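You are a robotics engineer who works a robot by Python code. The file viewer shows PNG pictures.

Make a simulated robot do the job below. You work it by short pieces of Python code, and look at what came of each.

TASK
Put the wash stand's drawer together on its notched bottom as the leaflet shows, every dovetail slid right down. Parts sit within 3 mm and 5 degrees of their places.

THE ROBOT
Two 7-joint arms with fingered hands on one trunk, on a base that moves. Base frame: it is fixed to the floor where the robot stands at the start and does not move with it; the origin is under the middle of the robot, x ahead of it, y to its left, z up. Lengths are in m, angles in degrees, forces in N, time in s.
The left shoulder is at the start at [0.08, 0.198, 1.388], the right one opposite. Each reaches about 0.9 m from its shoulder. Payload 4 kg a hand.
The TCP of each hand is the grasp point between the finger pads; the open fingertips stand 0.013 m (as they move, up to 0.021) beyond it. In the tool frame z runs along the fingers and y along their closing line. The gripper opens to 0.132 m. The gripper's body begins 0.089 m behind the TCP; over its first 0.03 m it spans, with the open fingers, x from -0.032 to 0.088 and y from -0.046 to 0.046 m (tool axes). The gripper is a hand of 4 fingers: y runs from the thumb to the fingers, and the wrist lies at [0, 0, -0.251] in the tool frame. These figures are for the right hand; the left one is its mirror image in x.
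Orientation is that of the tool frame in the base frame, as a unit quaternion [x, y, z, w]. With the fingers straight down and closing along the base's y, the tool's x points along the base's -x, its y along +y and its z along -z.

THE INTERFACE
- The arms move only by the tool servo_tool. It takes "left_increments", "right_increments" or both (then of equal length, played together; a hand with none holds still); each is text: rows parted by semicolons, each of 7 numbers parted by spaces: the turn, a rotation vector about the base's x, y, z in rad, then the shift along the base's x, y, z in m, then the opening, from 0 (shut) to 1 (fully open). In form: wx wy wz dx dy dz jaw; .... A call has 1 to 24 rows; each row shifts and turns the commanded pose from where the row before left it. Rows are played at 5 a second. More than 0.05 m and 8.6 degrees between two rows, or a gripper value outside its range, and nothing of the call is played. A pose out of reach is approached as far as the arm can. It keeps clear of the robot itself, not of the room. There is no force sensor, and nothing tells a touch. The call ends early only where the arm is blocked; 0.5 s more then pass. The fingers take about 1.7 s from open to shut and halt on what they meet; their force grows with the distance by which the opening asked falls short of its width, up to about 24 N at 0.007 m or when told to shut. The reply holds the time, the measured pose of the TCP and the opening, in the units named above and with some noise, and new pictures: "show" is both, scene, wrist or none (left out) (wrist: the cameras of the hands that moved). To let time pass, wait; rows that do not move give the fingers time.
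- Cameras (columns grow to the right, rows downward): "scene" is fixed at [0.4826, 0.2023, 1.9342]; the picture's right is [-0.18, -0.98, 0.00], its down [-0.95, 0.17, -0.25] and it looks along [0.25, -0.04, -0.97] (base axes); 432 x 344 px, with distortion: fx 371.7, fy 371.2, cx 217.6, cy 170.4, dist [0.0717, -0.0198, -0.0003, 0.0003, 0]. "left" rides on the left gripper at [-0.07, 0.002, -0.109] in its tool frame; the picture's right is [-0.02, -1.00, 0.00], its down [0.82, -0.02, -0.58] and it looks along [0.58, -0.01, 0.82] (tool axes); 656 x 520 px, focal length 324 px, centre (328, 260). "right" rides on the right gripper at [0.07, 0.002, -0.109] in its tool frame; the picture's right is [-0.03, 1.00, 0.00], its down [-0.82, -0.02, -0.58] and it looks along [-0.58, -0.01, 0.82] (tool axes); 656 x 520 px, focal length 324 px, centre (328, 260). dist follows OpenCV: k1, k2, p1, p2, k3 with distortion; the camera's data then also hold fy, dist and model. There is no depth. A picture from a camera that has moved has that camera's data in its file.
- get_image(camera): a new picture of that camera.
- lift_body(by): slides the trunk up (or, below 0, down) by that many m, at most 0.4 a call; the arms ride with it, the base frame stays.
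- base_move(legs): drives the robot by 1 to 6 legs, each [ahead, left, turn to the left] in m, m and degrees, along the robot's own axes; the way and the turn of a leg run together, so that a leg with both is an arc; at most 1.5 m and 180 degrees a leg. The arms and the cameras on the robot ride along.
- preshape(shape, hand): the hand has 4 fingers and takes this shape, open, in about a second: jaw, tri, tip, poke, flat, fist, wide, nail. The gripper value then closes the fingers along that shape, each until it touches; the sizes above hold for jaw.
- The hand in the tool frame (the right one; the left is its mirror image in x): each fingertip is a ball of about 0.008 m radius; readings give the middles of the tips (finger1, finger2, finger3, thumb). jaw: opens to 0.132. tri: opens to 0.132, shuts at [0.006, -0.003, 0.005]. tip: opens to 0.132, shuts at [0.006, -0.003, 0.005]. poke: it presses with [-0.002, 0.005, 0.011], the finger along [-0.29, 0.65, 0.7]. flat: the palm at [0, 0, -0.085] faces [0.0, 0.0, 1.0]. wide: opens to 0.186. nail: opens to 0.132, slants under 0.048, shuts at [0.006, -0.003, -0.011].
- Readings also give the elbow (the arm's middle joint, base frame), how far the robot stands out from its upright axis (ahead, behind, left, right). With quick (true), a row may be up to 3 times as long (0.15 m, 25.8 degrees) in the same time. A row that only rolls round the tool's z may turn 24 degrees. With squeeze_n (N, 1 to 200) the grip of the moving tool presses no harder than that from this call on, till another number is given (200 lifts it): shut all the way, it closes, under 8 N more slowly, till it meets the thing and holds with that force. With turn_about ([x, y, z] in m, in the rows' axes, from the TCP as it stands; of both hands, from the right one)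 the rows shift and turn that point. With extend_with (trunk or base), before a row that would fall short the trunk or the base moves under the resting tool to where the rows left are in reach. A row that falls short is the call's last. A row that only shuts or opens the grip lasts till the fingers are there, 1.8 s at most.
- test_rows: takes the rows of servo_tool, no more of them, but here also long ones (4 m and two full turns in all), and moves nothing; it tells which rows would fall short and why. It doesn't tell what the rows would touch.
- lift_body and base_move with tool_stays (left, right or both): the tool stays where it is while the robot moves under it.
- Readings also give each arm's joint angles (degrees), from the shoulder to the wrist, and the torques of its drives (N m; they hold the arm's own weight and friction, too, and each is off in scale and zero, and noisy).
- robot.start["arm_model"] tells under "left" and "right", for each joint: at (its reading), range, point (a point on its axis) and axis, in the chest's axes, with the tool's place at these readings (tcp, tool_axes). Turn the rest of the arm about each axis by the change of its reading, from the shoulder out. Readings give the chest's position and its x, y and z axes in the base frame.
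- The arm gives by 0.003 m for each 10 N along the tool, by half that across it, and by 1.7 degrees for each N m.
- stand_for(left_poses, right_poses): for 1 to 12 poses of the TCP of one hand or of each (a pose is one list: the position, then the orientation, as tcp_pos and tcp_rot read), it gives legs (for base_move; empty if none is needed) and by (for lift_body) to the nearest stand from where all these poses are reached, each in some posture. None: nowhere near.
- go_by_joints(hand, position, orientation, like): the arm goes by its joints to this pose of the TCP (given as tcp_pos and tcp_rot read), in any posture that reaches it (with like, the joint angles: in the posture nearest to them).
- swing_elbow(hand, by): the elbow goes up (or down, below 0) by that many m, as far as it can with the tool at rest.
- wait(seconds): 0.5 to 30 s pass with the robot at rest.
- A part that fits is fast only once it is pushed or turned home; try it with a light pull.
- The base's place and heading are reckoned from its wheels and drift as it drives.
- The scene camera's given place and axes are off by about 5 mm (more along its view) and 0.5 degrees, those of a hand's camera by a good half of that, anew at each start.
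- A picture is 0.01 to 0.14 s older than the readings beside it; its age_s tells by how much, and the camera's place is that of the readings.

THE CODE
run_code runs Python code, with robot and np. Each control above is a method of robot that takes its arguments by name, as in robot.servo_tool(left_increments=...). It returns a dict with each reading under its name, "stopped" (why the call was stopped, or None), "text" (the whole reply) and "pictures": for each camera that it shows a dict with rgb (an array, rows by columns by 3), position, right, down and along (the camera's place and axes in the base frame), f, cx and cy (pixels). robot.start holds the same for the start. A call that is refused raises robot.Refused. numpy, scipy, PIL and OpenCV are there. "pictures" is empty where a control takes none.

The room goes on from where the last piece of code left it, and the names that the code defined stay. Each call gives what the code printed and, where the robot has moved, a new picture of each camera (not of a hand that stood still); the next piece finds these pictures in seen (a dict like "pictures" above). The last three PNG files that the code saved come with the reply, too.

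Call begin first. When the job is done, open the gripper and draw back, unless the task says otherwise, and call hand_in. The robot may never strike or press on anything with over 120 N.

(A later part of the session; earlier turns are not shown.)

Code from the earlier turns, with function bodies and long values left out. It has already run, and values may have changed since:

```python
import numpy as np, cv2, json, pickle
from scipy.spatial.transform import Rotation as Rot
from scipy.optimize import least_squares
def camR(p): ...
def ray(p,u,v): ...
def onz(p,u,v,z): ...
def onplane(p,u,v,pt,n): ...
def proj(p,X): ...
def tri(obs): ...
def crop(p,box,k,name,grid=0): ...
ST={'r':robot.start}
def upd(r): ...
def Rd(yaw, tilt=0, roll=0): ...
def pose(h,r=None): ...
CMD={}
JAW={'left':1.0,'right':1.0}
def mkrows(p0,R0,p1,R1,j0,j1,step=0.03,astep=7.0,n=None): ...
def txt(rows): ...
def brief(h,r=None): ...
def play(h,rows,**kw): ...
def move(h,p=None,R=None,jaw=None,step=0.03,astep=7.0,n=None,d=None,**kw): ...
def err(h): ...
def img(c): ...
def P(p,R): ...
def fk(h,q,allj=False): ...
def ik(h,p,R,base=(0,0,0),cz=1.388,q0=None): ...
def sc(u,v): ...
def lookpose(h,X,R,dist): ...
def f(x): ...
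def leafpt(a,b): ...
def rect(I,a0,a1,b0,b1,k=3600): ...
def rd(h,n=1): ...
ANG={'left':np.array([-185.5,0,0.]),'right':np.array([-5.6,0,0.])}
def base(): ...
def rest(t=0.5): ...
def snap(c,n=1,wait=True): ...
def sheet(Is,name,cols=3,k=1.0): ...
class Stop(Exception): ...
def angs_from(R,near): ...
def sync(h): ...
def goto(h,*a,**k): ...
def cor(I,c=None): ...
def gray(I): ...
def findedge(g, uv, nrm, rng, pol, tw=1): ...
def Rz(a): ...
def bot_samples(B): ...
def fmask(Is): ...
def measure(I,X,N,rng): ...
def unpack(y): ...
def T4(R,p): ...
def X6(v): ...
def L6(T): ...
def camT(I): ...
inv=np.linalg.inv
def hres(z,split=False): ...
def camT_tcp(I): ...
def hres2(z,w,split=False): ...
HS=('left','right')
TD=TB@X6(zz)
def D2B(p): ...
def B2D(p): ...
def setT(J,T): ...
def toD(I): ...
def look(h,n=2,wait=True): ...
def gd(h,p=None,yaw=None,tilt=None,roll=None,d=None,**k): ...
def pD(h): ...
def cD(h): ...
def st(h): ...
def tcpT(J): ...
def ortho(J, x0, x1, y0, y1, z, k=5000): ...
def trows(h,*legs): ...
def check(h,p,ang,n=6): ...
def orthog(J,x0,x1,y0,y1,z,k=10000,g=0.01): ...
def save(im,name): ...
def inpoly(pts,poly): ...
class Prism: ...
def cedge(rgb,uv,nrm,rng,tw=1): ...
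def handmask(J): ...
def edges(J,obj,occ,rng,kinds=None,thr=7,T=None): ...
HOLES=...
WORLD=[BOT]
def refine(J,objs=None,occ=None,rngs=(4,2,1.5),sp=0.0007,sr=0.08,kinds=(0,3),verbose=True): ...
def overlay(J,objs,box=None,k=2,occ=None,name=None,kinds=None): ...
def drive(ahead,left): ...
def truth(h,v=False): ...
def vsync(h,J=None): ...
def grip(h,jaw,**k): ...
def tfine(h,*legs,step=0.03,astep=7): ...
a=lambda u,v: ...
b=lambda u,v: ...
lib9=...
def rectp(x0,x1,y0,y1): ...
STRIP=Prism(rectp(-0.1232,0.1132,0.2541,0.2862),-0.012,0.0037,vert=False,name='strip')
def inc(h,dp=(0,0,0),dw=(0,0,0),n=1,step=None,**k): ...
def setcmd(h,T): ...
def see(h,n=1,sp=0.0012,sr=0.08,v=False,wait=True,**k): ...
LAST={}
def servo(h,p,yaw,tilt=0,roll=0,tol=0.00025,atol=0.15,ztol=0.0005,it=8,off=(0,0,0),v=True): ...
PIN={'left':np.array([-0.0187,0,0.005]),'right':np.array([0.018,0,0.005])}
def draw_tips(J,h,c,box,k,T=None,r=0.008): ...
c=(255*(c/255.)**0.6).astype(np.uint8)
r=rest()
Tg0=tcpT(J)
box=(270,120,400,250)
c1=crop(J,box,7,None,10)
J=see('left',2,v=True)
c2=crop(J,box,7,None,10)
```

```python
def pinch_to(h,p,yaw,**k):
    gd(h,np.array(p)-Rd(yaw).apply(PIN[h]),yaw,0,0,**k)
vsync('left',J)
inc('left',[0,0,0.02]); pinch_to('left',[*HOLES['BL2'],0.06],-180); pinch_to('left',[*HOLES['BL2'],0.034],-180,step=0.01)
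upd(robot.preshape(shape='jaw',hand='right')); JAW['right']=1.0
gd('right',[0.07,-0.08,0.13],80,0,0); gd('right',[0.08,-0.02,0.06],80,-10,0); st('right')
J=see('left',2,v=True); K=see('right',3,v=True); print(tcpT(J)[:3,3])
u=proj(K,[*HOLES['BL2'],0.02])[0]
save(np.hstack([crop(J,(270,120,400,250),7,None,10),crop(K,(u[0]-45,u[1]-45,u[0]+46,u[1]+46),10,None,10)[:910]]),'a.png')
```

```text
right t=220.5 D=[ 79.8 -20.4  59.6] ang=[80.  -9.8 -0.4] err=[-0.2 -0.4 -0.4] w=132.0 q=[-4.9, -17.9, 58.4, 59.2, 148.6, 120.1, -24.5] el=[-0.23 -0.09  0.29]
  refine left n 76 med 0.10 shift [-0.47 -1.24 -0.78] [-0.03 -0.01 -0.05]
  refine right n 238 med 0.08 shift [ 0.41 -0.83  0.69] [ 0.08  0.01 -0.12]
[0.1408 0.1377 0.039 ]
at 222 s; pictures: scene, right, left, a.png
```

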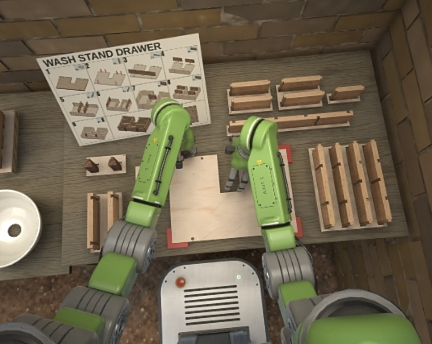

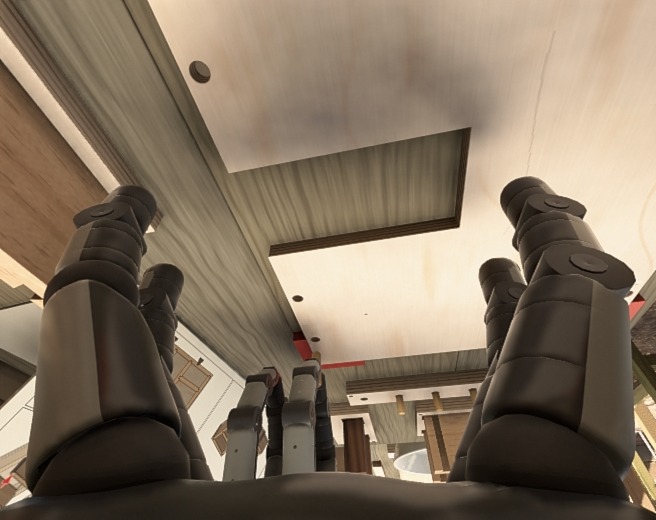

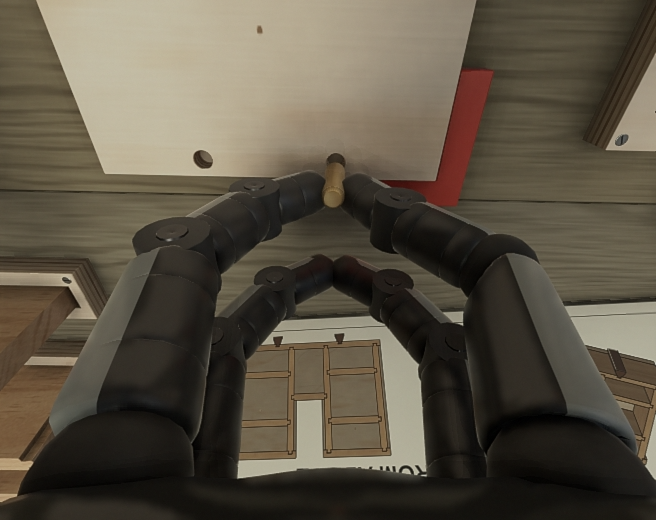

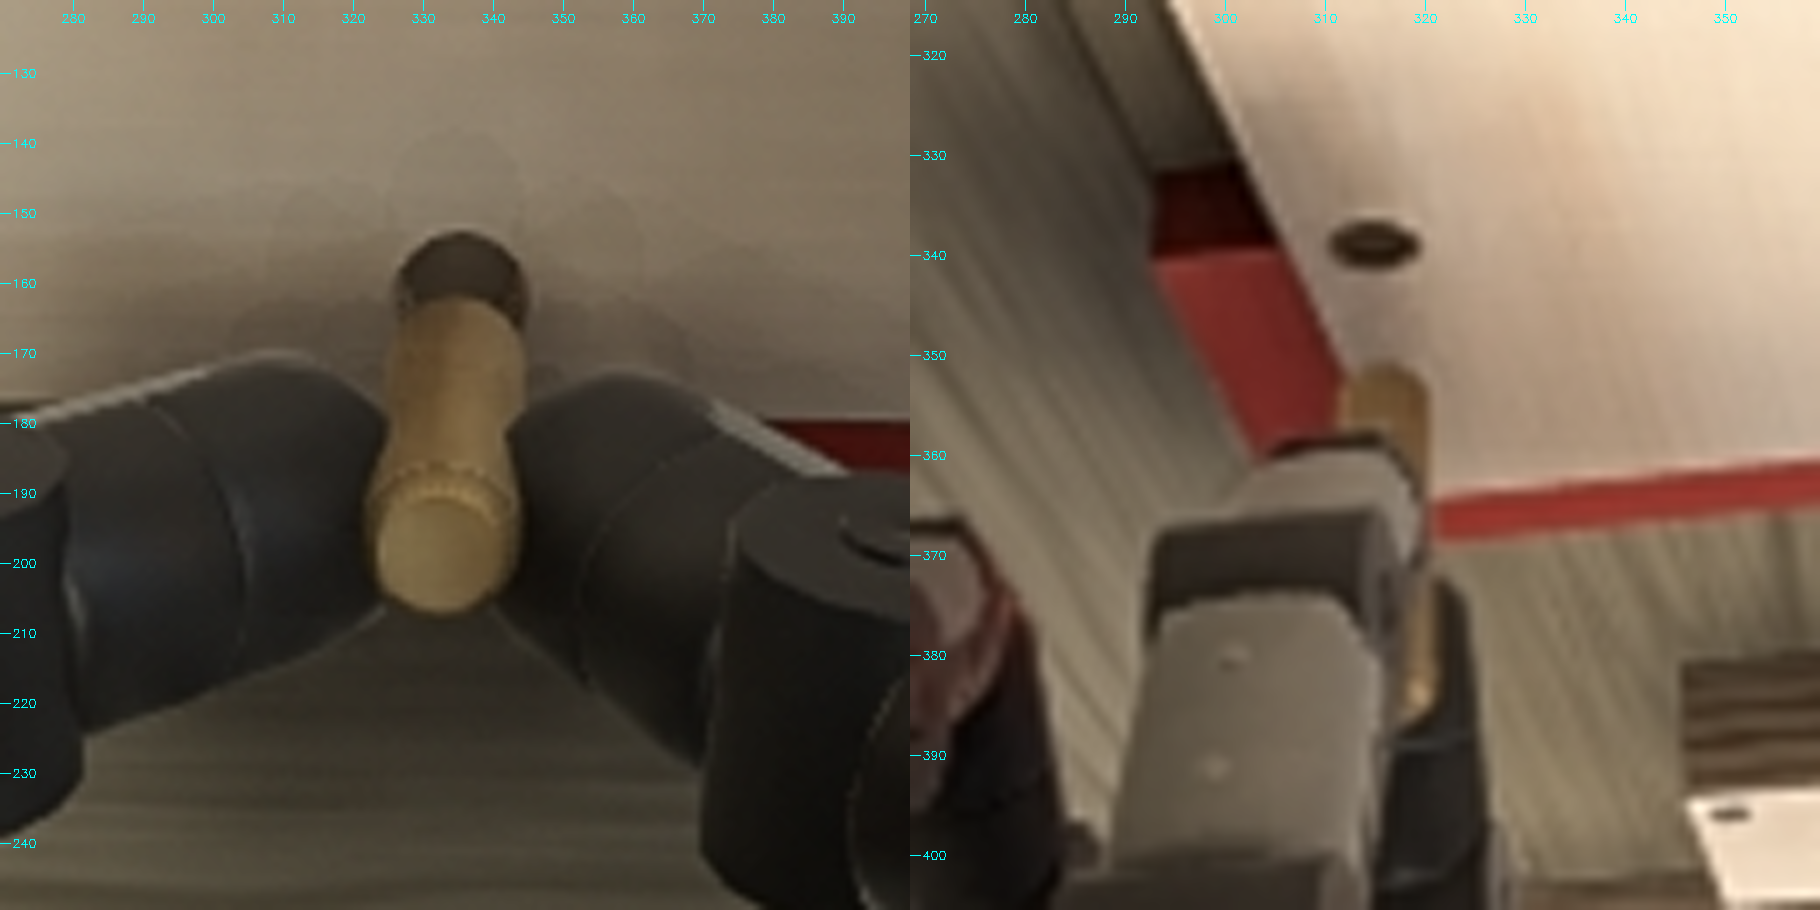

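```python
lo,e=tri([(J,334.8,170.8),(K,315.8,353.4)]); print(lo,e)
T=tcpT(J); top=onz(J,332.3,198.5,T[2,3]+0.0223-0.0206); print(top, HOLES['BL2'])
print('in hand',(inv(T)@np.r_[lo,1])[:3],(inv(T)@np.r_[top,1])[:3])
def circ(c,r,n=40): a=np.linspace(0,2*np.pi,n,endpoint=False); return np.array(c)+r*np.c_[np.cos(a),np.sin(a),0*a]
def dots(J,c,box,k,X,col=(0,255,0)):
    for u,v in proj(J,X): cv2.circle(c,(int((u-int(box[0])+.5)*k),int((v-int(box[1])+.5)*k)),1,col,-1)
    return c
box=(300,140,370,220); c1=crop(J,box,12,None); dots(J,c1,box,12,circ(lo,0.004)); dots(J,c1,box,12,circ(top,0.0032),(255,0,0)); dots(J,c1,box,12,circ([*HOLES['BL2'],0],0.0042),(0,255,255))
box=(285,325,355,405); c2=crop(K,box,12,None); dots(K,c2,box,12,circ(lo,0.004)); dots(K,c2,box,12,circ(top,0.0032),(255,0,0)); dots(K,c2,box,12,circ([*HOLES['BL2'],0],0.0042),(0,255,255))
save(np.hstack([c1,c2]),'a.png')
```

```text
[0.1213 0.1383 0.0142] [0.0, 0.0]
[0.1214 0.1372 0.0407] (np.float64(0.12241657813475448), np.float64(0.13867052694788493))
in hand [-0.0197 -0.0005  0.0247] [-0.0194  0.0007 -0.0018]
at 222 s; pictures: a.png
```

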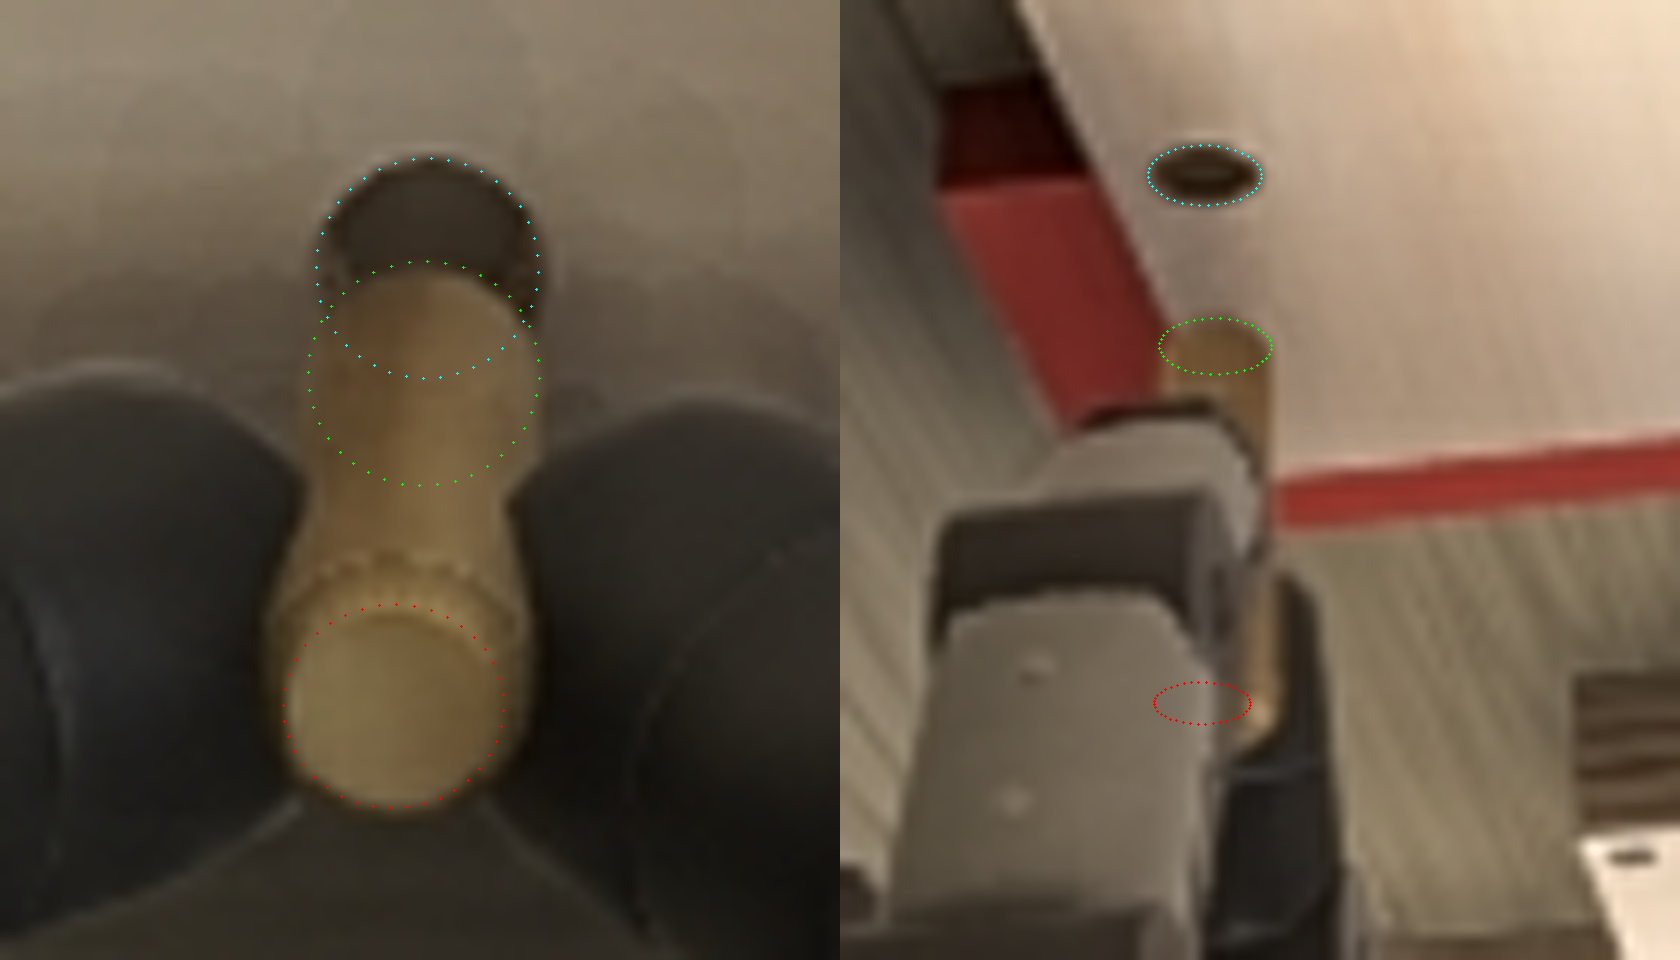

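```python
off=np.array([-0.0197,-0.0005,0.0247])
vsync('left',J)
gd('left',np.array([*HOLES['BL2'],0.006])-Rd(-180,-1.0,-1.8).apply(off),-180,-1.0,-1.8,step=0.004)
J=servo('left',[*HOLES['BL2'],0.005],-180,-1.0,-1.8,off=off,tol=0.0003,atol=0.3,ztol=0.001,it=6)
ims=[]
def rec():
    J=see('left'); K=see('right',wait=False); T=tcpT(J); print(np.round((T@np.r_[off,1])[:3]*1000,2),ST['r']['left_width'])
    ims.append(np.vstack([crop(J,(300,145,370,220),5,None),crop(K,(280,320,350,395),5,None)]))
rec()
for i in range(4):
    inc('left',[0,0,-0.003],n=2); rec()
save(np.hstack(ims),'a.png')
```

```text
servo 0 [-0.23  0.64 -1.59] [-0.3  -0.12 -0.26] (67, 0.1058945751603361)
  servo 3 [ 0.04 -0.21  0.4 ] [0.17 0.29 0.2 ] (63, 0.10108387953321511)
[122.33 138.89   4.62] 0.002
[122.62 139.61   1.35] 0.002
[122.83 139.83  -2.42] 0.0012
[122.77 139.37  -4.56] 0.0012
[122.76 139.94  -7.66] 0.0012
at 232 s; pictures: scene, left, a.png
```

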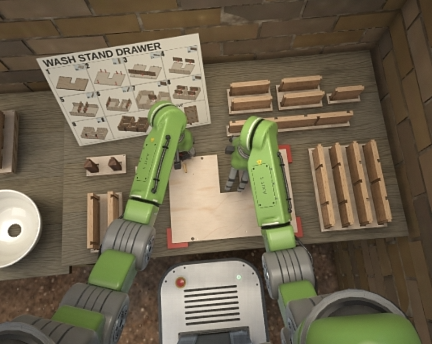

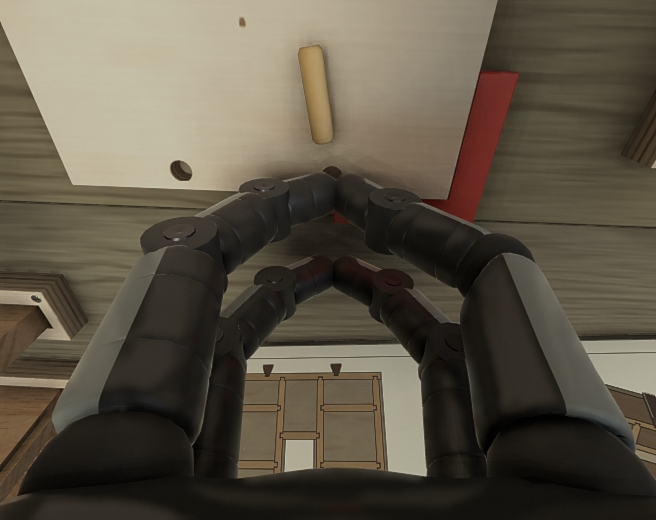

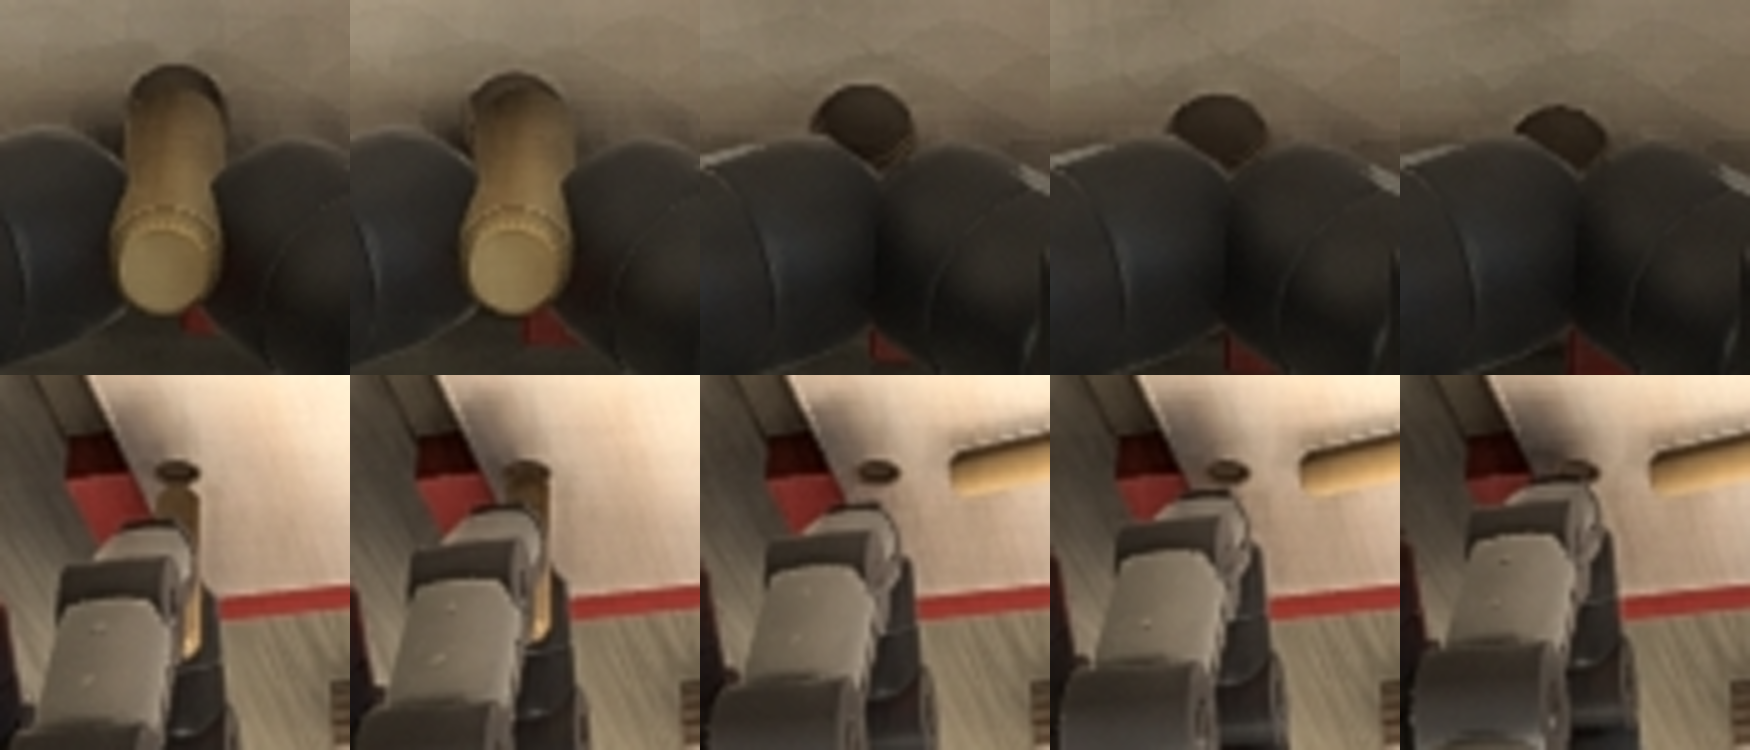

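```python
inc('left',[0,0,0.05],step=0.01); grip('left',0.2); vsync('left')
gd('left',[0.14,0.09,0.075],-180,0,0)
J=see('left',2); LY0=J
def descend(h,xy,yaw,z1,dz=0.001,tilt=0,roll=0,off=(0,0,0),g=0.6,v=True):
    Rt=Rd(yaw,tilt,roll).as_matrix(); off=np.array(off,float)
    for i in range(40):
        J=see(h); T=tcpT(J); p=T[:3,3]+T[:3,:3]@off; e=np.array(xy)-p[:2]; w=Rot.from_matrix(Rt@T[:3,:3].T).as_rotvec()
        if v: print('  ',np.round(e*1000,2),'z %.2f'%(p[2]*1000),np.round(np.degrees(w),2),ST['r'][h+'_joint angles'],ST['r']['chest position'][2])
        if p[2]<z1: break
        inc(h,[*(g*e),-dz])
    setcmd(h,T); return J
gd('left',[0.14,0.09,0.062],-180,0,0,step=0.005)
J=descend('left',[0.14,0.09],-180,0.046)
```

```text
[0.05 0.72] z 61.91 [-0.07  0.18 -0.33] [-24.7, 16.1, 31.5, 50.2, 40.9, -120.4, -24.0] 1.3868
   [-0.11  0.19] z 61.17 [-0.09  0.21 -0.33] [-24.6, 16.1, 31.4, 50.2, 40.8, -120.2, -24.1] 1.3868
   [-0.27 -0.12] z 59.99 [-0.13  0.22 -0.37] [-24.5, 16.2, 31.2, 50.2, 40.7, -119.9, -24.3] 1.3868
   [-0.33  0.26] z 59.24 [-0.08  0.24 -0.35] [-24.6, 16.3, 31.0, 50.1, 40.5, -119.7, -24.4] 1.3868
   [ 0.44 -0.12] z 57.54 [-0.05  0.19 -0.32] [-24.6, 16.1, 30.9, 50.2, 40.4, -119.5, -24.5] 1.3868
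   [ 0.38 -0.52] z 56.92 [-0.12  0.26 -0.34] [-24.5, 16.1, 30.8, 50.2, 40.3, -119.3, -24.7] 1.3868
   [0.22 0.01] z 55.71 [-0.12  0.22 -0.35] [-24.6, 16.3, 30.6, 50.0, 40.1, -119.0, -24.8] 1.3868
   [-0.09 -0.23] z 55.20 [-0.11  0.22 -0.35] [-24.5, 16.4, 30.5, 50.0, 40.1, -118.9, -24.9] 1.3868
   [-0.22  0.27] z 54.42 [-0.12  0.17 -0.34] [-24.6, 16.5, 30.4, 49.9, 39.9, -118.7, -25.0] 1.3868
   [-0.31 -0.36] z 52.71 [-0.09  0.23 -0.34] [-24.5, 16.5, 30.1, 49.8, 39.7, -118.3, -25.3] 1.3868
   [-0.39  0.03] z 51.90 [-0.08  0.21 -0.32] [-24.6, 16.7, 29.9, 49.7, 39.6, -118.1, -25.3] 1.3868
   [-0.1   0.09] z 50.83 [-0.13  0.15 -0.37] [-24.6, 16.6, 29.9, 49.7, 39.5, -117.9, -25.4] 1.3868
   [-0.13  0.6 ] z 49.60 [-0.09  0.17 -0.34] [-24.6, 16.8, 29.6, 49.6, 39.3, -117.6, -25.6] 1.3868
   [-0.31  0.04] z 48.81 [-0.11  0.15 -0.33] [-24.6, 16.8, 29.5, 49.6, 39.2, -117.4, -25.7] 1.3868
   [0.59 0.39] z 47.99 [-0.11  0.13 -0.34] [-24.6, 16.6, 29.5, 49.7, 39.2, -117.4, -25.7] 1.3868
   [ 0.55 -0.18] z 47.31 [-0.12  0.22 -0.35] [-24.6, 16.6, 29.4, 49.6, 39.1, -117.2, -25.8] 1.3868
   [0.44 0.41] z 46.08 [-0.13  0.2  -0.34] [-24.6, 16.8, 29.2, 49.5, 38.9, -116.9, -25.9] 1.3868
   [ 0.24 -0.29] z 44.89 [-0.18  0.17 -0.36] [-24.5, 16.8, 29.0, 49.5, 38.8, -116.6, -26.2] 1.3868
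at 255 s; pictures: scene, left
```

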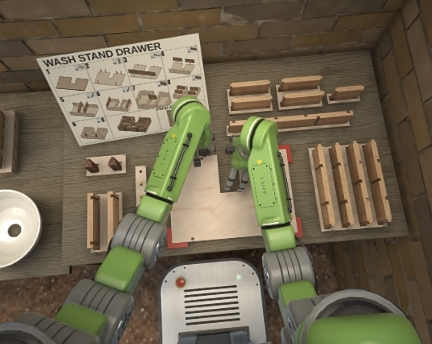

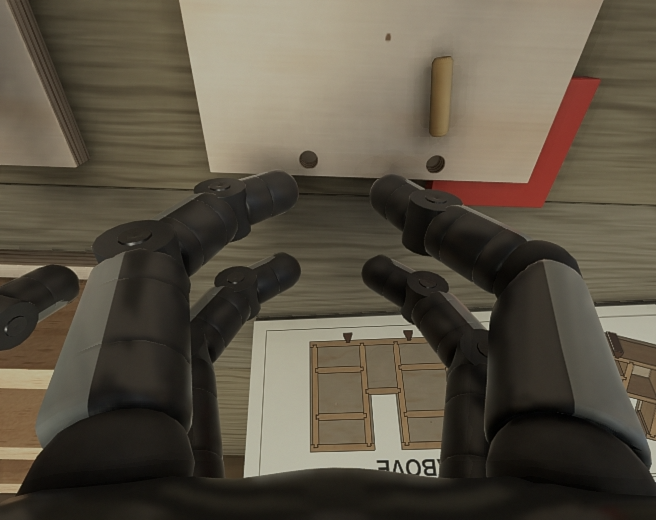

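```python
vsync('right'); gd('right',[0.06,-0.07,0.10],80,-5,0)
def lift(by):
    r=upd(robot.lift_body(by=float(by)))
    for h in HS: CMD[h]=(CMD[h][0]+[0,0,by],CMD[h][1])
    if r['stopped']: print('lift stopped',r['stopped']); sync('left'); sync('right'); raise Stop('lift')
    return r
def pr(h='left'):
    J=see(h); T=tcpT(J); print(np.round(T[:3,3]*1000,2),np.round(angs_from(Rot.from_matrix(T[:3,:3]),ANG[h]),2),ST['r'][h+'_joint angles'],ST['r']['chest position'],J['fit'][0],ST['r']['t'])
pr()
for by in (-0.001,-0.001,-0.002,-0.002,-0.005,0.002,0.002,0.007,-0.0005,-0.0005):
    try: lift(by)
    except robot.Refused as e: print('refused',by,e); continue
    pr()
```

```text
[139.65  90.16  44.93] [-179.64    0.19    0.21] [-24.5, 16.8, 29.0, 49.5, 38.8, -116.6, -26.2] [0.3017, 0.2687, 1.3868] 90 256.6
[139.81  89.83  44.05] [-179.65    0.22    0.14] [-24.6, 17.0, 28.9, 49.3, 38.7, -116.4, -26.2] [0.3018, 0.2687, 1.3868] 89 257.6
[139.93  90.35  43.26] [-179.65    0.2     0.12] [-24.5, 17.0, 28.8, 49.3, 38.6, -116.2, -26.4] [0.3018, 0.2687, 1.3868] 88 258.7
[140.29  90.09  40.71] [-179.66    0.14    0.13] [-24.5, 17.1, 28.6, 49.7, 38.9, -116.8, -26.1] [0.3012, 0.2683, 1.3843] 86 260.0
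[140.18  90.09  38.86] [-179.64    0.16    0.16] [-24.5, 17.2, 28.3, 49.6, 38.7, -116.4, -26.3] [0.3011, 0.2683, 1.3843] 84 261.3
[140.27  90.27  33.97] [-179.67    0.15    0.12] [-24.5, 17.5, 27.5, 50.3, 38.8, -116.6, -26.2] [0.3018, 0.2689, 1.3774] 76 262.5
[140.2   90.11  36.13] [-179.63    0.27    0.2 ] [-24.5, 17.4, 27.8, 50.4, 39.1, -117.1, -25.9] [0.3018, 0.2688, 1.3774] 80 263.8
[140.43  89.96  37.92] [-179.65    0.13    0.14] [-24.5, 17.3, 28.1, 50.4, 39.3, -117.5, -25.7] [0.3018, 0.2688, 1.3774] 82 265.0
[140.06  90.03  44.58] [-179.63    0.14    0.15] [-24.6, 17.2, 28.4, 50.2, 39.1, -117.2, -25.9] [0.3013, 0.2696, 1.3872] 89 266.4
[140.15  90.03  44.52] [-179.63    0.13    0.16] [-24.5, 17.2, 28.3, 50.2, 39.1, -117.2, -25.9] [0.3014, 0.2695, 1.3872] 89 267.4
[140.15  90.48  43.87] [-179.64    0.25    0.18] [-24.5, 17.2, 28.2, 50.1, 39.0, -117.0, -26.0] [0.3014, 0.2695, 1.3872] 89 268.5
at 269 s; pictures: scene, right
```

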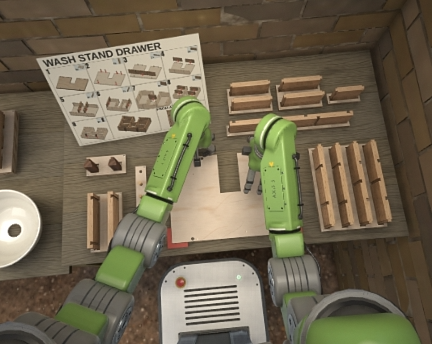

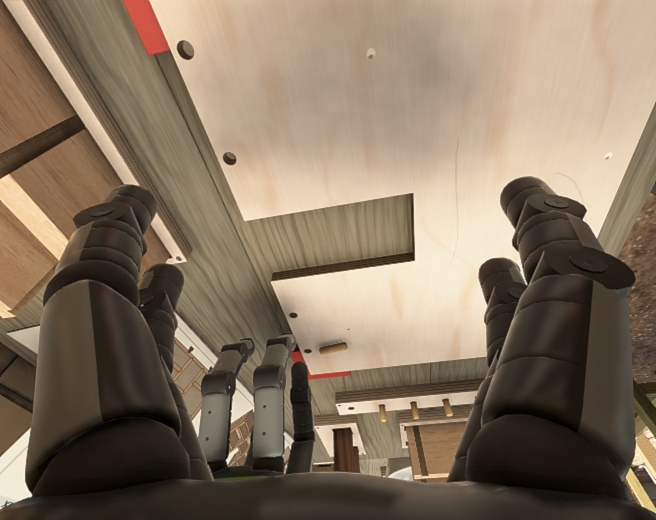

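```python
libA=r'''
def dowel_pts(L,Tp):
    a=Tp-L; a=a/np.linalg.norm(a); e1=np.cross(a,[0,1.,0]); e1/=np.linalg.norm(e1); e2=np.cross(a,e1)
    th=np.linspace(0,2*np.pi,48,endpoint=False); C=np.cos(th)[:,None]*e1+np.sin(th)[:,None]*e2
    return np.vstack([L-0.0015*a+0.0031*C,L+0.004*C,L+0.027*a+0.004*C,L+0.0285*a+0.0031*C]),a
def hull_uv(J,X):
    uv=proj(J,X); i=cv2.convexHull(uv.astype(np.float32),returnPoints=False)[:,0]; return uv[i],i
def hulld(H,m):
    e=np.roll(H,-1,0)-H; n=np.c_[e[:,1],-e[:,0]]; n/=np.linalg.norm(n,axis=1)[:,None]+1e-12
    if np.mean(np.sum((H-H.mean(0))*n,1))<0: n=-n
    return ((m[:,None,:]-H[None])*n[None]).sum(2).max(1)
def fit_dowel(J,K,L0,T0,zs=0.001,reach=0.006,show=None):
    # J own camera, K observer or None; L0 lower ring, T0 top face (drawer frame)
    def unp(v):
        L=L0+v[:3]; d=T0-L0+np.array([v[3]-v[0],v[4]-v[1],0]); return L,L+d/np.linalg.norm(d)*0.0285
    v=np.zeros(5); Is=[J]+([K] if K is not None else [])
    for I in Is: I['rgbf']=I['rgb'].astype(np.float32)
    for rng in (3,2,1.25,1.25):
        L,Tp=unp(v); X,a=dowel_pts(L,Tp); Ms=[]
        for I in Is:
            H,_=hull_uv(I,X); Hc=np.vstack([H,H[:1]]); s=np.r_[0,np.cumsum(np.linalg.norm(np.diff(Hc,axis=0),axis=1))]
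            q=np.arange(0,s[-1],0.8); f=lambda q:np.c_[np.interp(q%s[-1],s,Hc[:,0]),np.interp(q%s[-1],s,Hc[:,1])]
            uv=f(q); t=f(q+0.7)-f(q-0.7); t/=np.linalg.norm(t,axis=1)[:,None]; n=np.c_[t[:,1],-t[:,0]]
            u0,u1=proj(I,[L,L+a*reach]); ax=u1-u0; ok=(uv-u0)@ax<ax@ax*(1 if I is J else 0.6)
            off,sg=cedge(I['rgbf'],uv[ok],n[ok],rng,0); Ms.append((uv[ok]+off[:,None]*n[ok])[sg>4])
        # top face rim in the own camera: far half is a silhouette
        H,_=hull_uv(J,X); u0,u1=proj(J,[L,Tp]); ax=(u1-u0)/np.linalg.norm(u1-u0)
        uv=proj(J,X[-48:]); n=uv-u1; n/=np.linalg.norm(n,axis=1)[:,None]; ok=n@ax>0.55
        off,sg=cedge(J['rgbf'],uv[ok],n[ok],rng,0); mt=(uv[ok]+off[:,None]*n[ok])[sg>4]
        def f(v):
            X,_=dowel_pts(*unp(v)); r=np.concatenate([hulld(hull_uv(I,X)[0],m) for I,m in zip(Is+[J],Ms+[mt])])
            r=np.sign(r)*np.sqrt(np.log1p((r/0.4)**2))
            return np.r_[r,v[2]/zs*1.5,v[[0,1,3,4]]/0.003]
        v=least_squares(f,v,x_scale=1e-3,diff_step=None).x
    L,Tp=unp(v)
    if show:
        X,_=dowel_pts(L,Tp); cs=[]
        for I,m in zip(Is,[np.vstack([Ms[0],mt])]+Ms[1:]):
            u=proj(I,(L+Tp)/2)[0]; box=(int(u[0])-30,int(u[1])-38,int(u[0])+30,int(u[1])+38); c=crop(I,box,10,None)
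            H,_=hull_uv(I,X); cv2.polylines(c,[((H-box[:2]+.5)*10).astype(np.int32)],True,(0,255,0),1)
            for p in m: cv2.circle(c,tuple(((p-box[:2]+.5)*10).astype(int).tolist()),2,(255,0,0),-1)
            cs.append(c)
        save(np.hstack(cs),show)
    return L,Tp
def toH(T,p): return (inv(T)@np.r_[p,1])[:3]
def frH(T,p): return (T@np.r_[p,1])[:3]
def pick_dowel(x,sq=5,h='left'):
    pinch_to(h,[x,0.27,0.075],-180,jaw=0.2); vsync(h); pinch_to(h,[x,0.27,0.036],-180,step=0.012)
    J=servo(h,[x,0.27,0.034],-180,off=PIN[h],tol=0.0006,atol=0.3,ztol=0.002,it=3)
    gd(h,np.array([x,0.27,0.021])-Rd(-180).apply(PIN[h]),-180,0,0,step=0.005)
    for i in range(7):
        J=see(h); T=tcpT(J); p=frH(T,PIN[h]); e=np.array([x,0.27])-p[:2]; print('  ',np.round(e*1000,2),'z %.1f'%(p[2]*1000))
        if p[2]<0.0172 and abs(e[0])<0.0003 and abs(e[1])<0.0006: break
        inc(h,[*(0.7*e),-min(0.0015,max(p[2]-0.0158,0))])
    r=grip(h,0.0,squeeze_n=sq); r=rest(); print(r[h+'_width'],r[h+'_fingertips'])
    J=see(h); T=tcpT(J); setcmd(h,T); c1=crop(J,(290,140,380,230),6,None)
    top=toH(T,[x,0.27,0.0223]); lo=toH(T,[x,0.27,0.0223-0.0285])
    inc(h,[0,0,0.024],step=0.005); J=see(h,2); c2=crop(J,(290,140,380,230),6,None); save(np.hstack([c1,c2]),'g.png')
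    inc(h,[0,0,0.015])
    return lo,top
'''
exec(libA)
PIN['left']=np.array([-0.0179,-0.0003,0.005])
vsync('left'); inc('left',[0,0,0.035])
lo,top=pick_dowel(0.055); print(lo,top)
pinch_to('left',[*HOLES['BL1'],0.055],-180); vsync('left'); pinch_to('left',[*HOLES['BL1'],0.034],-180,step=0.01)
vsync('right'); gd('right',[0.085,-0.075,0.06],80,-10,0); st('right')
J=see('left',2,v=True); K=see('right',3,v=True); T=tcpT(J)
L,Tp=fit_dowel(J,K,frH(T,lo),frH(T,top),show='a.png'); print(L,Tp,toH(T,L),toH(T,Tp))
```

```text
servo 0 [ 0.94  0.94 -1.94] [ 0.08 -0.15  0.18] (78, 0.10252225780622129)
  servo 1 [-0.06 -0.02  0.58] [ 0.12 -0.13  0.25] (75, 0.09979169247234074)
   [ 0.17 -0.09] z 21.7
   [0.26 0.83] z 20.0
   [ 0.26 -0.21] z 18.3
   [-0.57 -0.17] z 16.7
   [0.42 0.23] z 15.7
   [0.44 0.21] z 15.7
   [-0.38  0.26] z 15.4
0.0025 [[-0.0184, 0.0088, 0.0052], [0.0182, 0.0061, 0.0046], [0.0182, -0.0069, 0.005], [-0.0181, -0.0108, 0.0047]]
[-0.0182 -0.0005  0.0266] [-0.0181 -0.0006 -0.0019]
right t=292.4 D=[ 85.4 -74.8  62.1] ang=[79.8 -9.8  0.2] err=[0.4 0.2 2.1] w=132.0 q=[3.0, -18.2, 61.0, 57.3, 147.7, 122.1, -33.3] el=[-0.23 -0.1   0.29]
  refine left n 81 med 0.07 shift [ 0.13 -1.95 -0.27] [ 0.03 -0.01 -0.03]
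  refine right n 246 med 0.11 shift [-0.64 -0.85  0.3 ] [-0.04  0.03  0.01]
[0.1211 0.0797 0.0155] [0.1202 0.0776 0.0439] [-0.0193 -0.0015  0.0242] [-0.0202  0.0005 -0.0042]
at 293 s; pictures: scene, right, left, g.png, a.png
```

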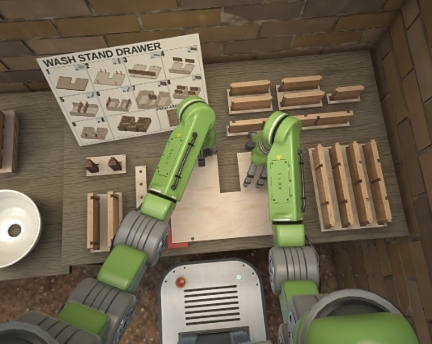

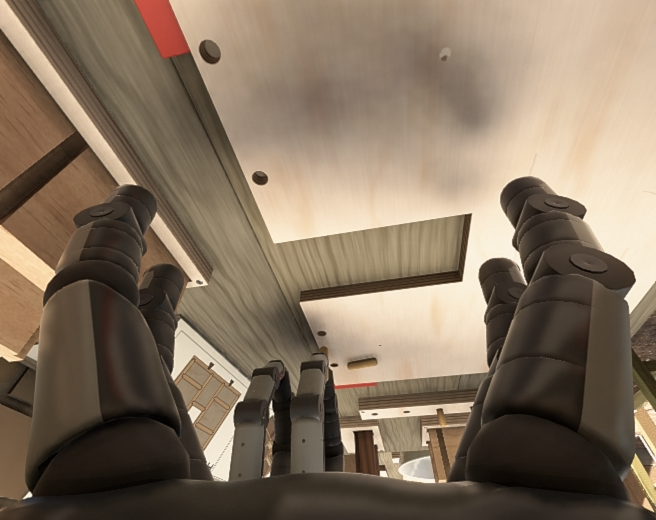

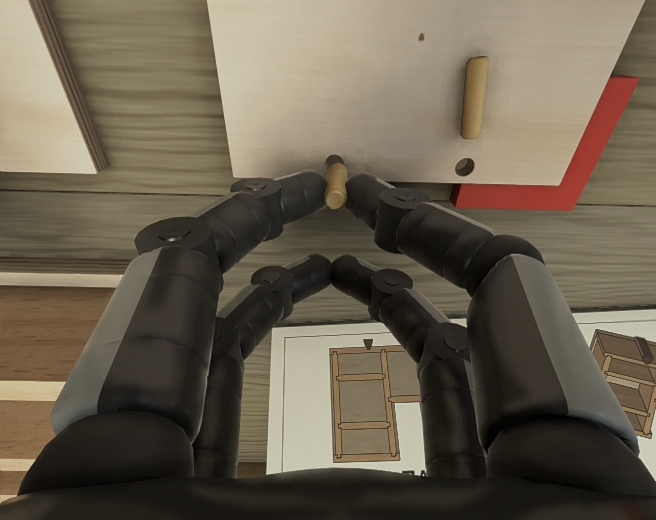

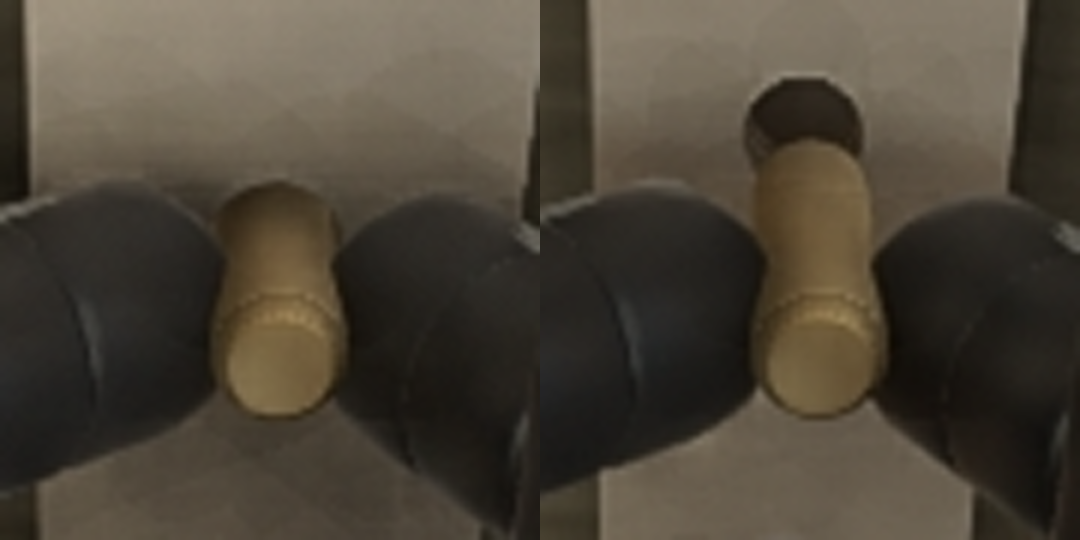

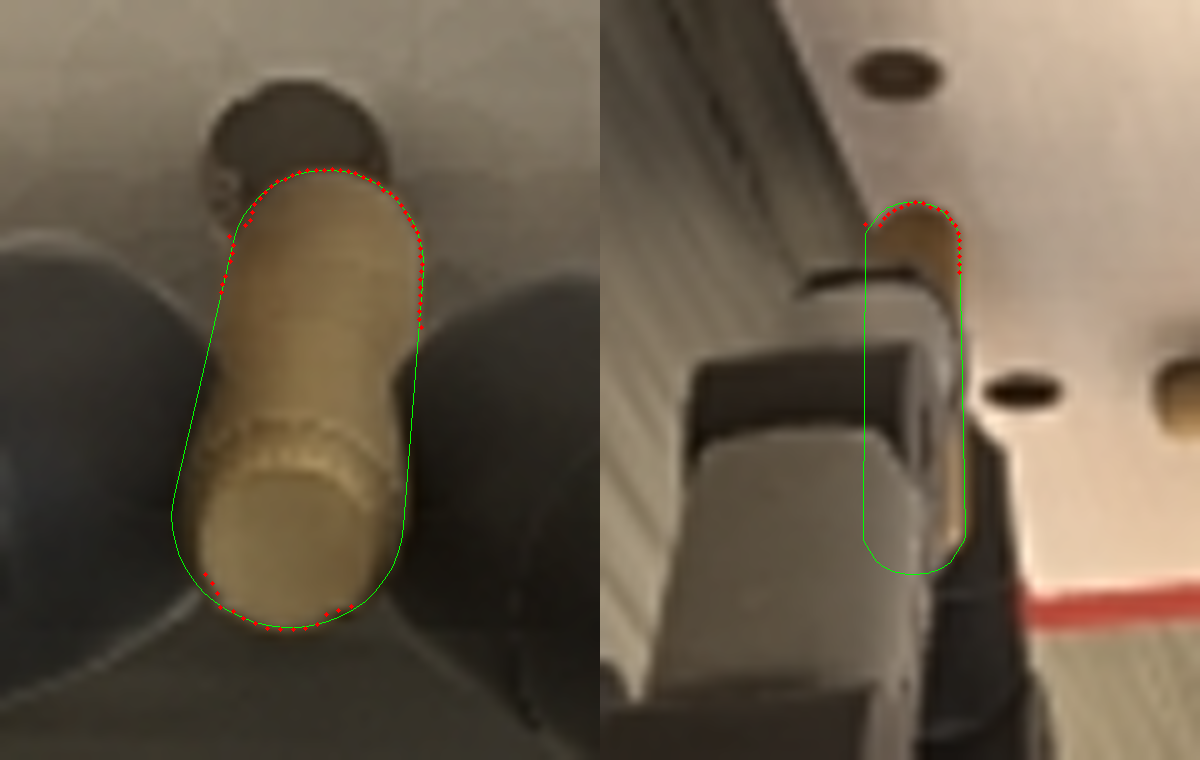

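```python
libB=r'''
def shift(Ja,Jb,box,m=5):
    x0,y0,x1,y1=box; a=cv2.resize(gray(Ja)[y0:y1,x0:x1],None,fx=4,fy=4,interpolation=cv2.INTER_CUBIC); b=cv2.resize(gray(Jb)[y0-m:y1+m,x0-m:x1+m],None,fx=4,fy=4,interpolation=cv2.INTER_CUBIC)
    r=cv2.matchTemplate(b,a,cv2.TM_CCOEFF_NORMED); _,s,_,l=cv2.minMaxLoc(r); return np.array(l)/4-m,s
def square_angles(T,L,Tp,yaw):
    a=toH(T,Tp)-toH(T,L); a/=np.linalg.norm(a)
    o=least_squares(lambda x:Rd(yaw,*x).apply(a)[:2],[0,0]); return o.x
def lower(h,xy,off,zend,J0,tbox,dz=0.0006,zc=0.0015,obs='right',maxn=25,lim=1.2,name='a.png'):
    ims=[]
    for i in range(maxn):
        J=see(h); T=tcpT(J); p=frH(T,off); e=np.array(xy)-p[:2]; sh,sc_=shift(J0,J,tbox)
        print('  ',np.round(e*1000,2),'z %.2f'%(p[2]*1000),'shift',sh,'%.2f'%sc_)
        if p[2]<zc+0.0025:
            u=proj(J,[*xy,0])[0]; c=crop(J,(int(u[0])-22,150,int(u[0])+22,216),5,None)
            if obs:
                K=see(obs,wait=False); u=proj(K,[*xy,0.006])[0]; c=np.vstack([c,crop(K,(int(u[0])-11,int(u[1])-14,int(u[0])+11,int(u[1])+14),10,None)])
            ims.append(c)
        if np.abs(sh).max()>lim or sc_<0.85: print('dowel shifts'); break
        if p[2]<zend: break
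        d=dz if p[2]<zc+0.004 else 0.0015
        if zc-0.0003<p[2]<zc+0.0012 and np.abs(e).max()>0.00035: d=0
        g=0.7 if p[2]>zc-0.003 else 0.3
        inc(h,[*(g*e),-d])
    setcmd(h,T)
    if ims: sheet(ims[-16:],name,8)
    return J
'''
exec(libB)
off=toH(T,L); tr=square_angles(T,L,Tp,-180)*0.8; print(tr); J0=J
vsync('left',J); gd('left',np.array([*HOLES['BL1'],0.009])-Rd(-180,*tr).apply(off),-180,*tr,step=0.003)
J=lower('left',HOLES['BL1'],off,-0.0005,J0,(324,186,348,212))
```

```text
[-1.4304 -3.2829]
   [-1.32 -0.29] z 9.29 shift [1.   0.25] 0.98
   [-0.46 -0.24] z 7.72 shift [1. 0.] 0.98
   [-0.55 -0.53] z 6.45 shift [1. 0.] 0.98
   [ 0.25 -0.11] z 4.88 shift [1. 0.] 0.97
   [0.22 0.33] z 4.04 shift [1. 0.] 0.97
   [ 0.1 -0.1] z 3.29 shift [1.25 0.  ] 0.97
dowel shifts
at 300 s; pictures: scene, left, a.png
```

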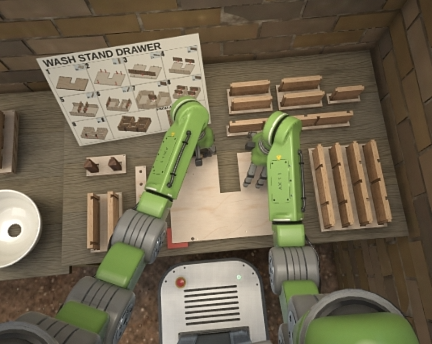

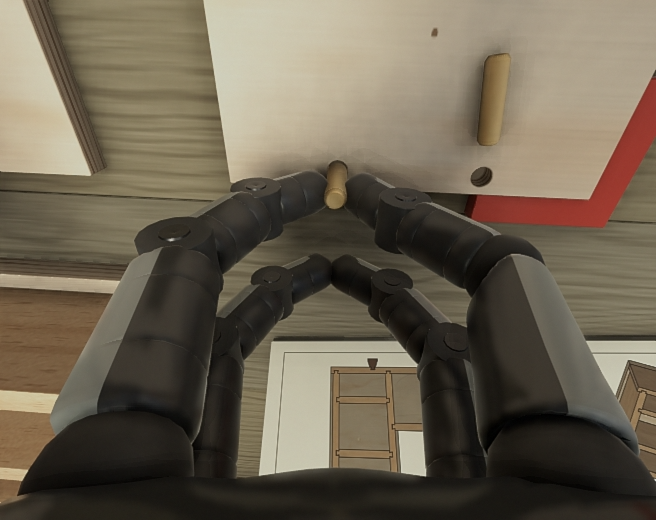

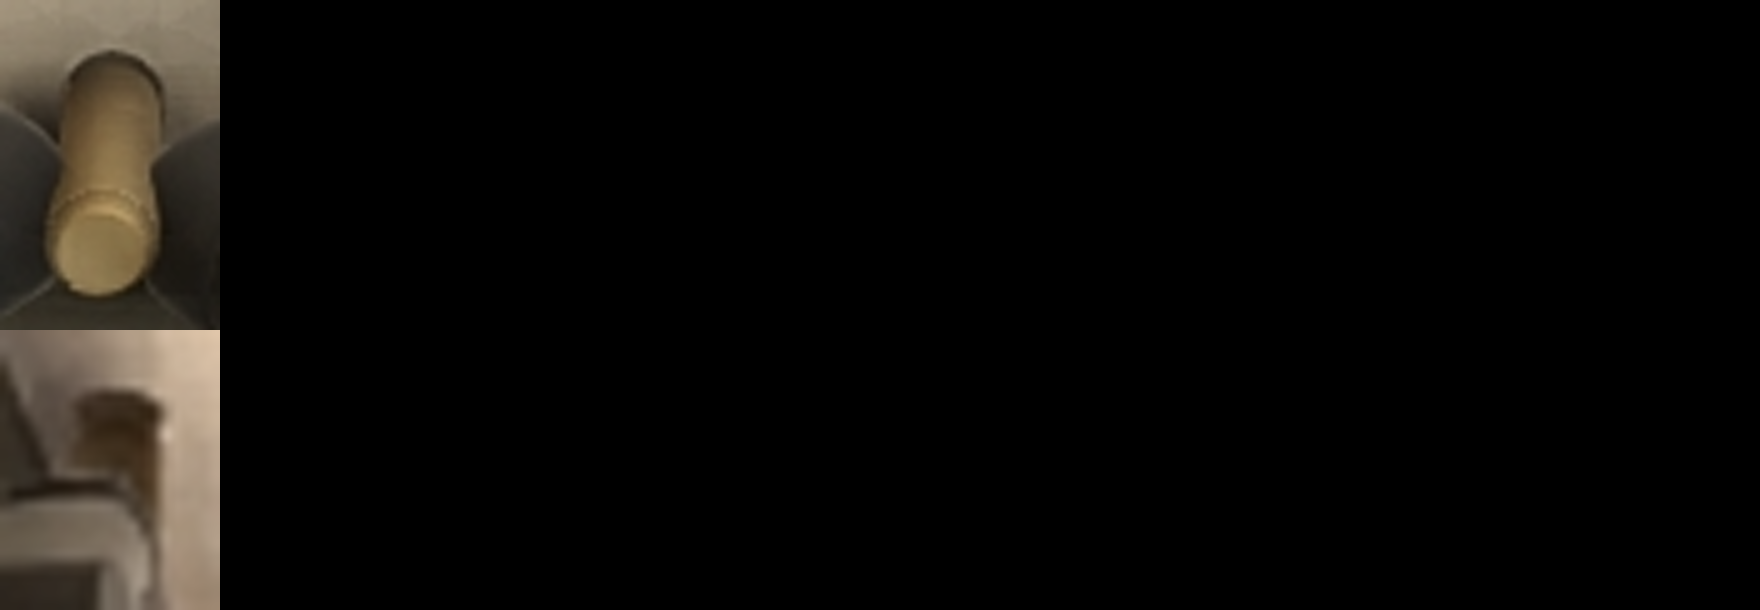

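```python
topH=toH(T,Tp)
J=see('left',2); K=see('right',2); T=tcpT(J)
L,Tp=fit_dowel(J,K,frH(T,off),frH(T,topH),zs=0.0003,show='b.png'); print(L,Tp,toH(T,L),toH(T,Tp))
off2=toH(T,L); off=np.array([off[0],off2[1],off[2]]); J0=J
J=lower('left',HOLES['BL1'],off,-0.001,J0,(324,186,348,212),lim=1.6)
```

```text
[0.1211 0.0787 0.0032] [0.1223 0.0786 0.0317] [-0.0205 -0.0014  0.0243] [-0.02    0.0003 -0.0042]
   [ 0.1  -0.03] z 3.28 shift [0. 0.] 1.00
   [ 0.1  -0.03] z 3.29 shift [0. 0.] 1.00
   [-0.08 -0.52] z 2.48 shift [0. 0.] 1.00
   [-0.1   0.02] z 2.67 shift [ 2.   -0.25] 0.98
dowel shifts
at 304 s; pictures: scene, b.png, a.png
```

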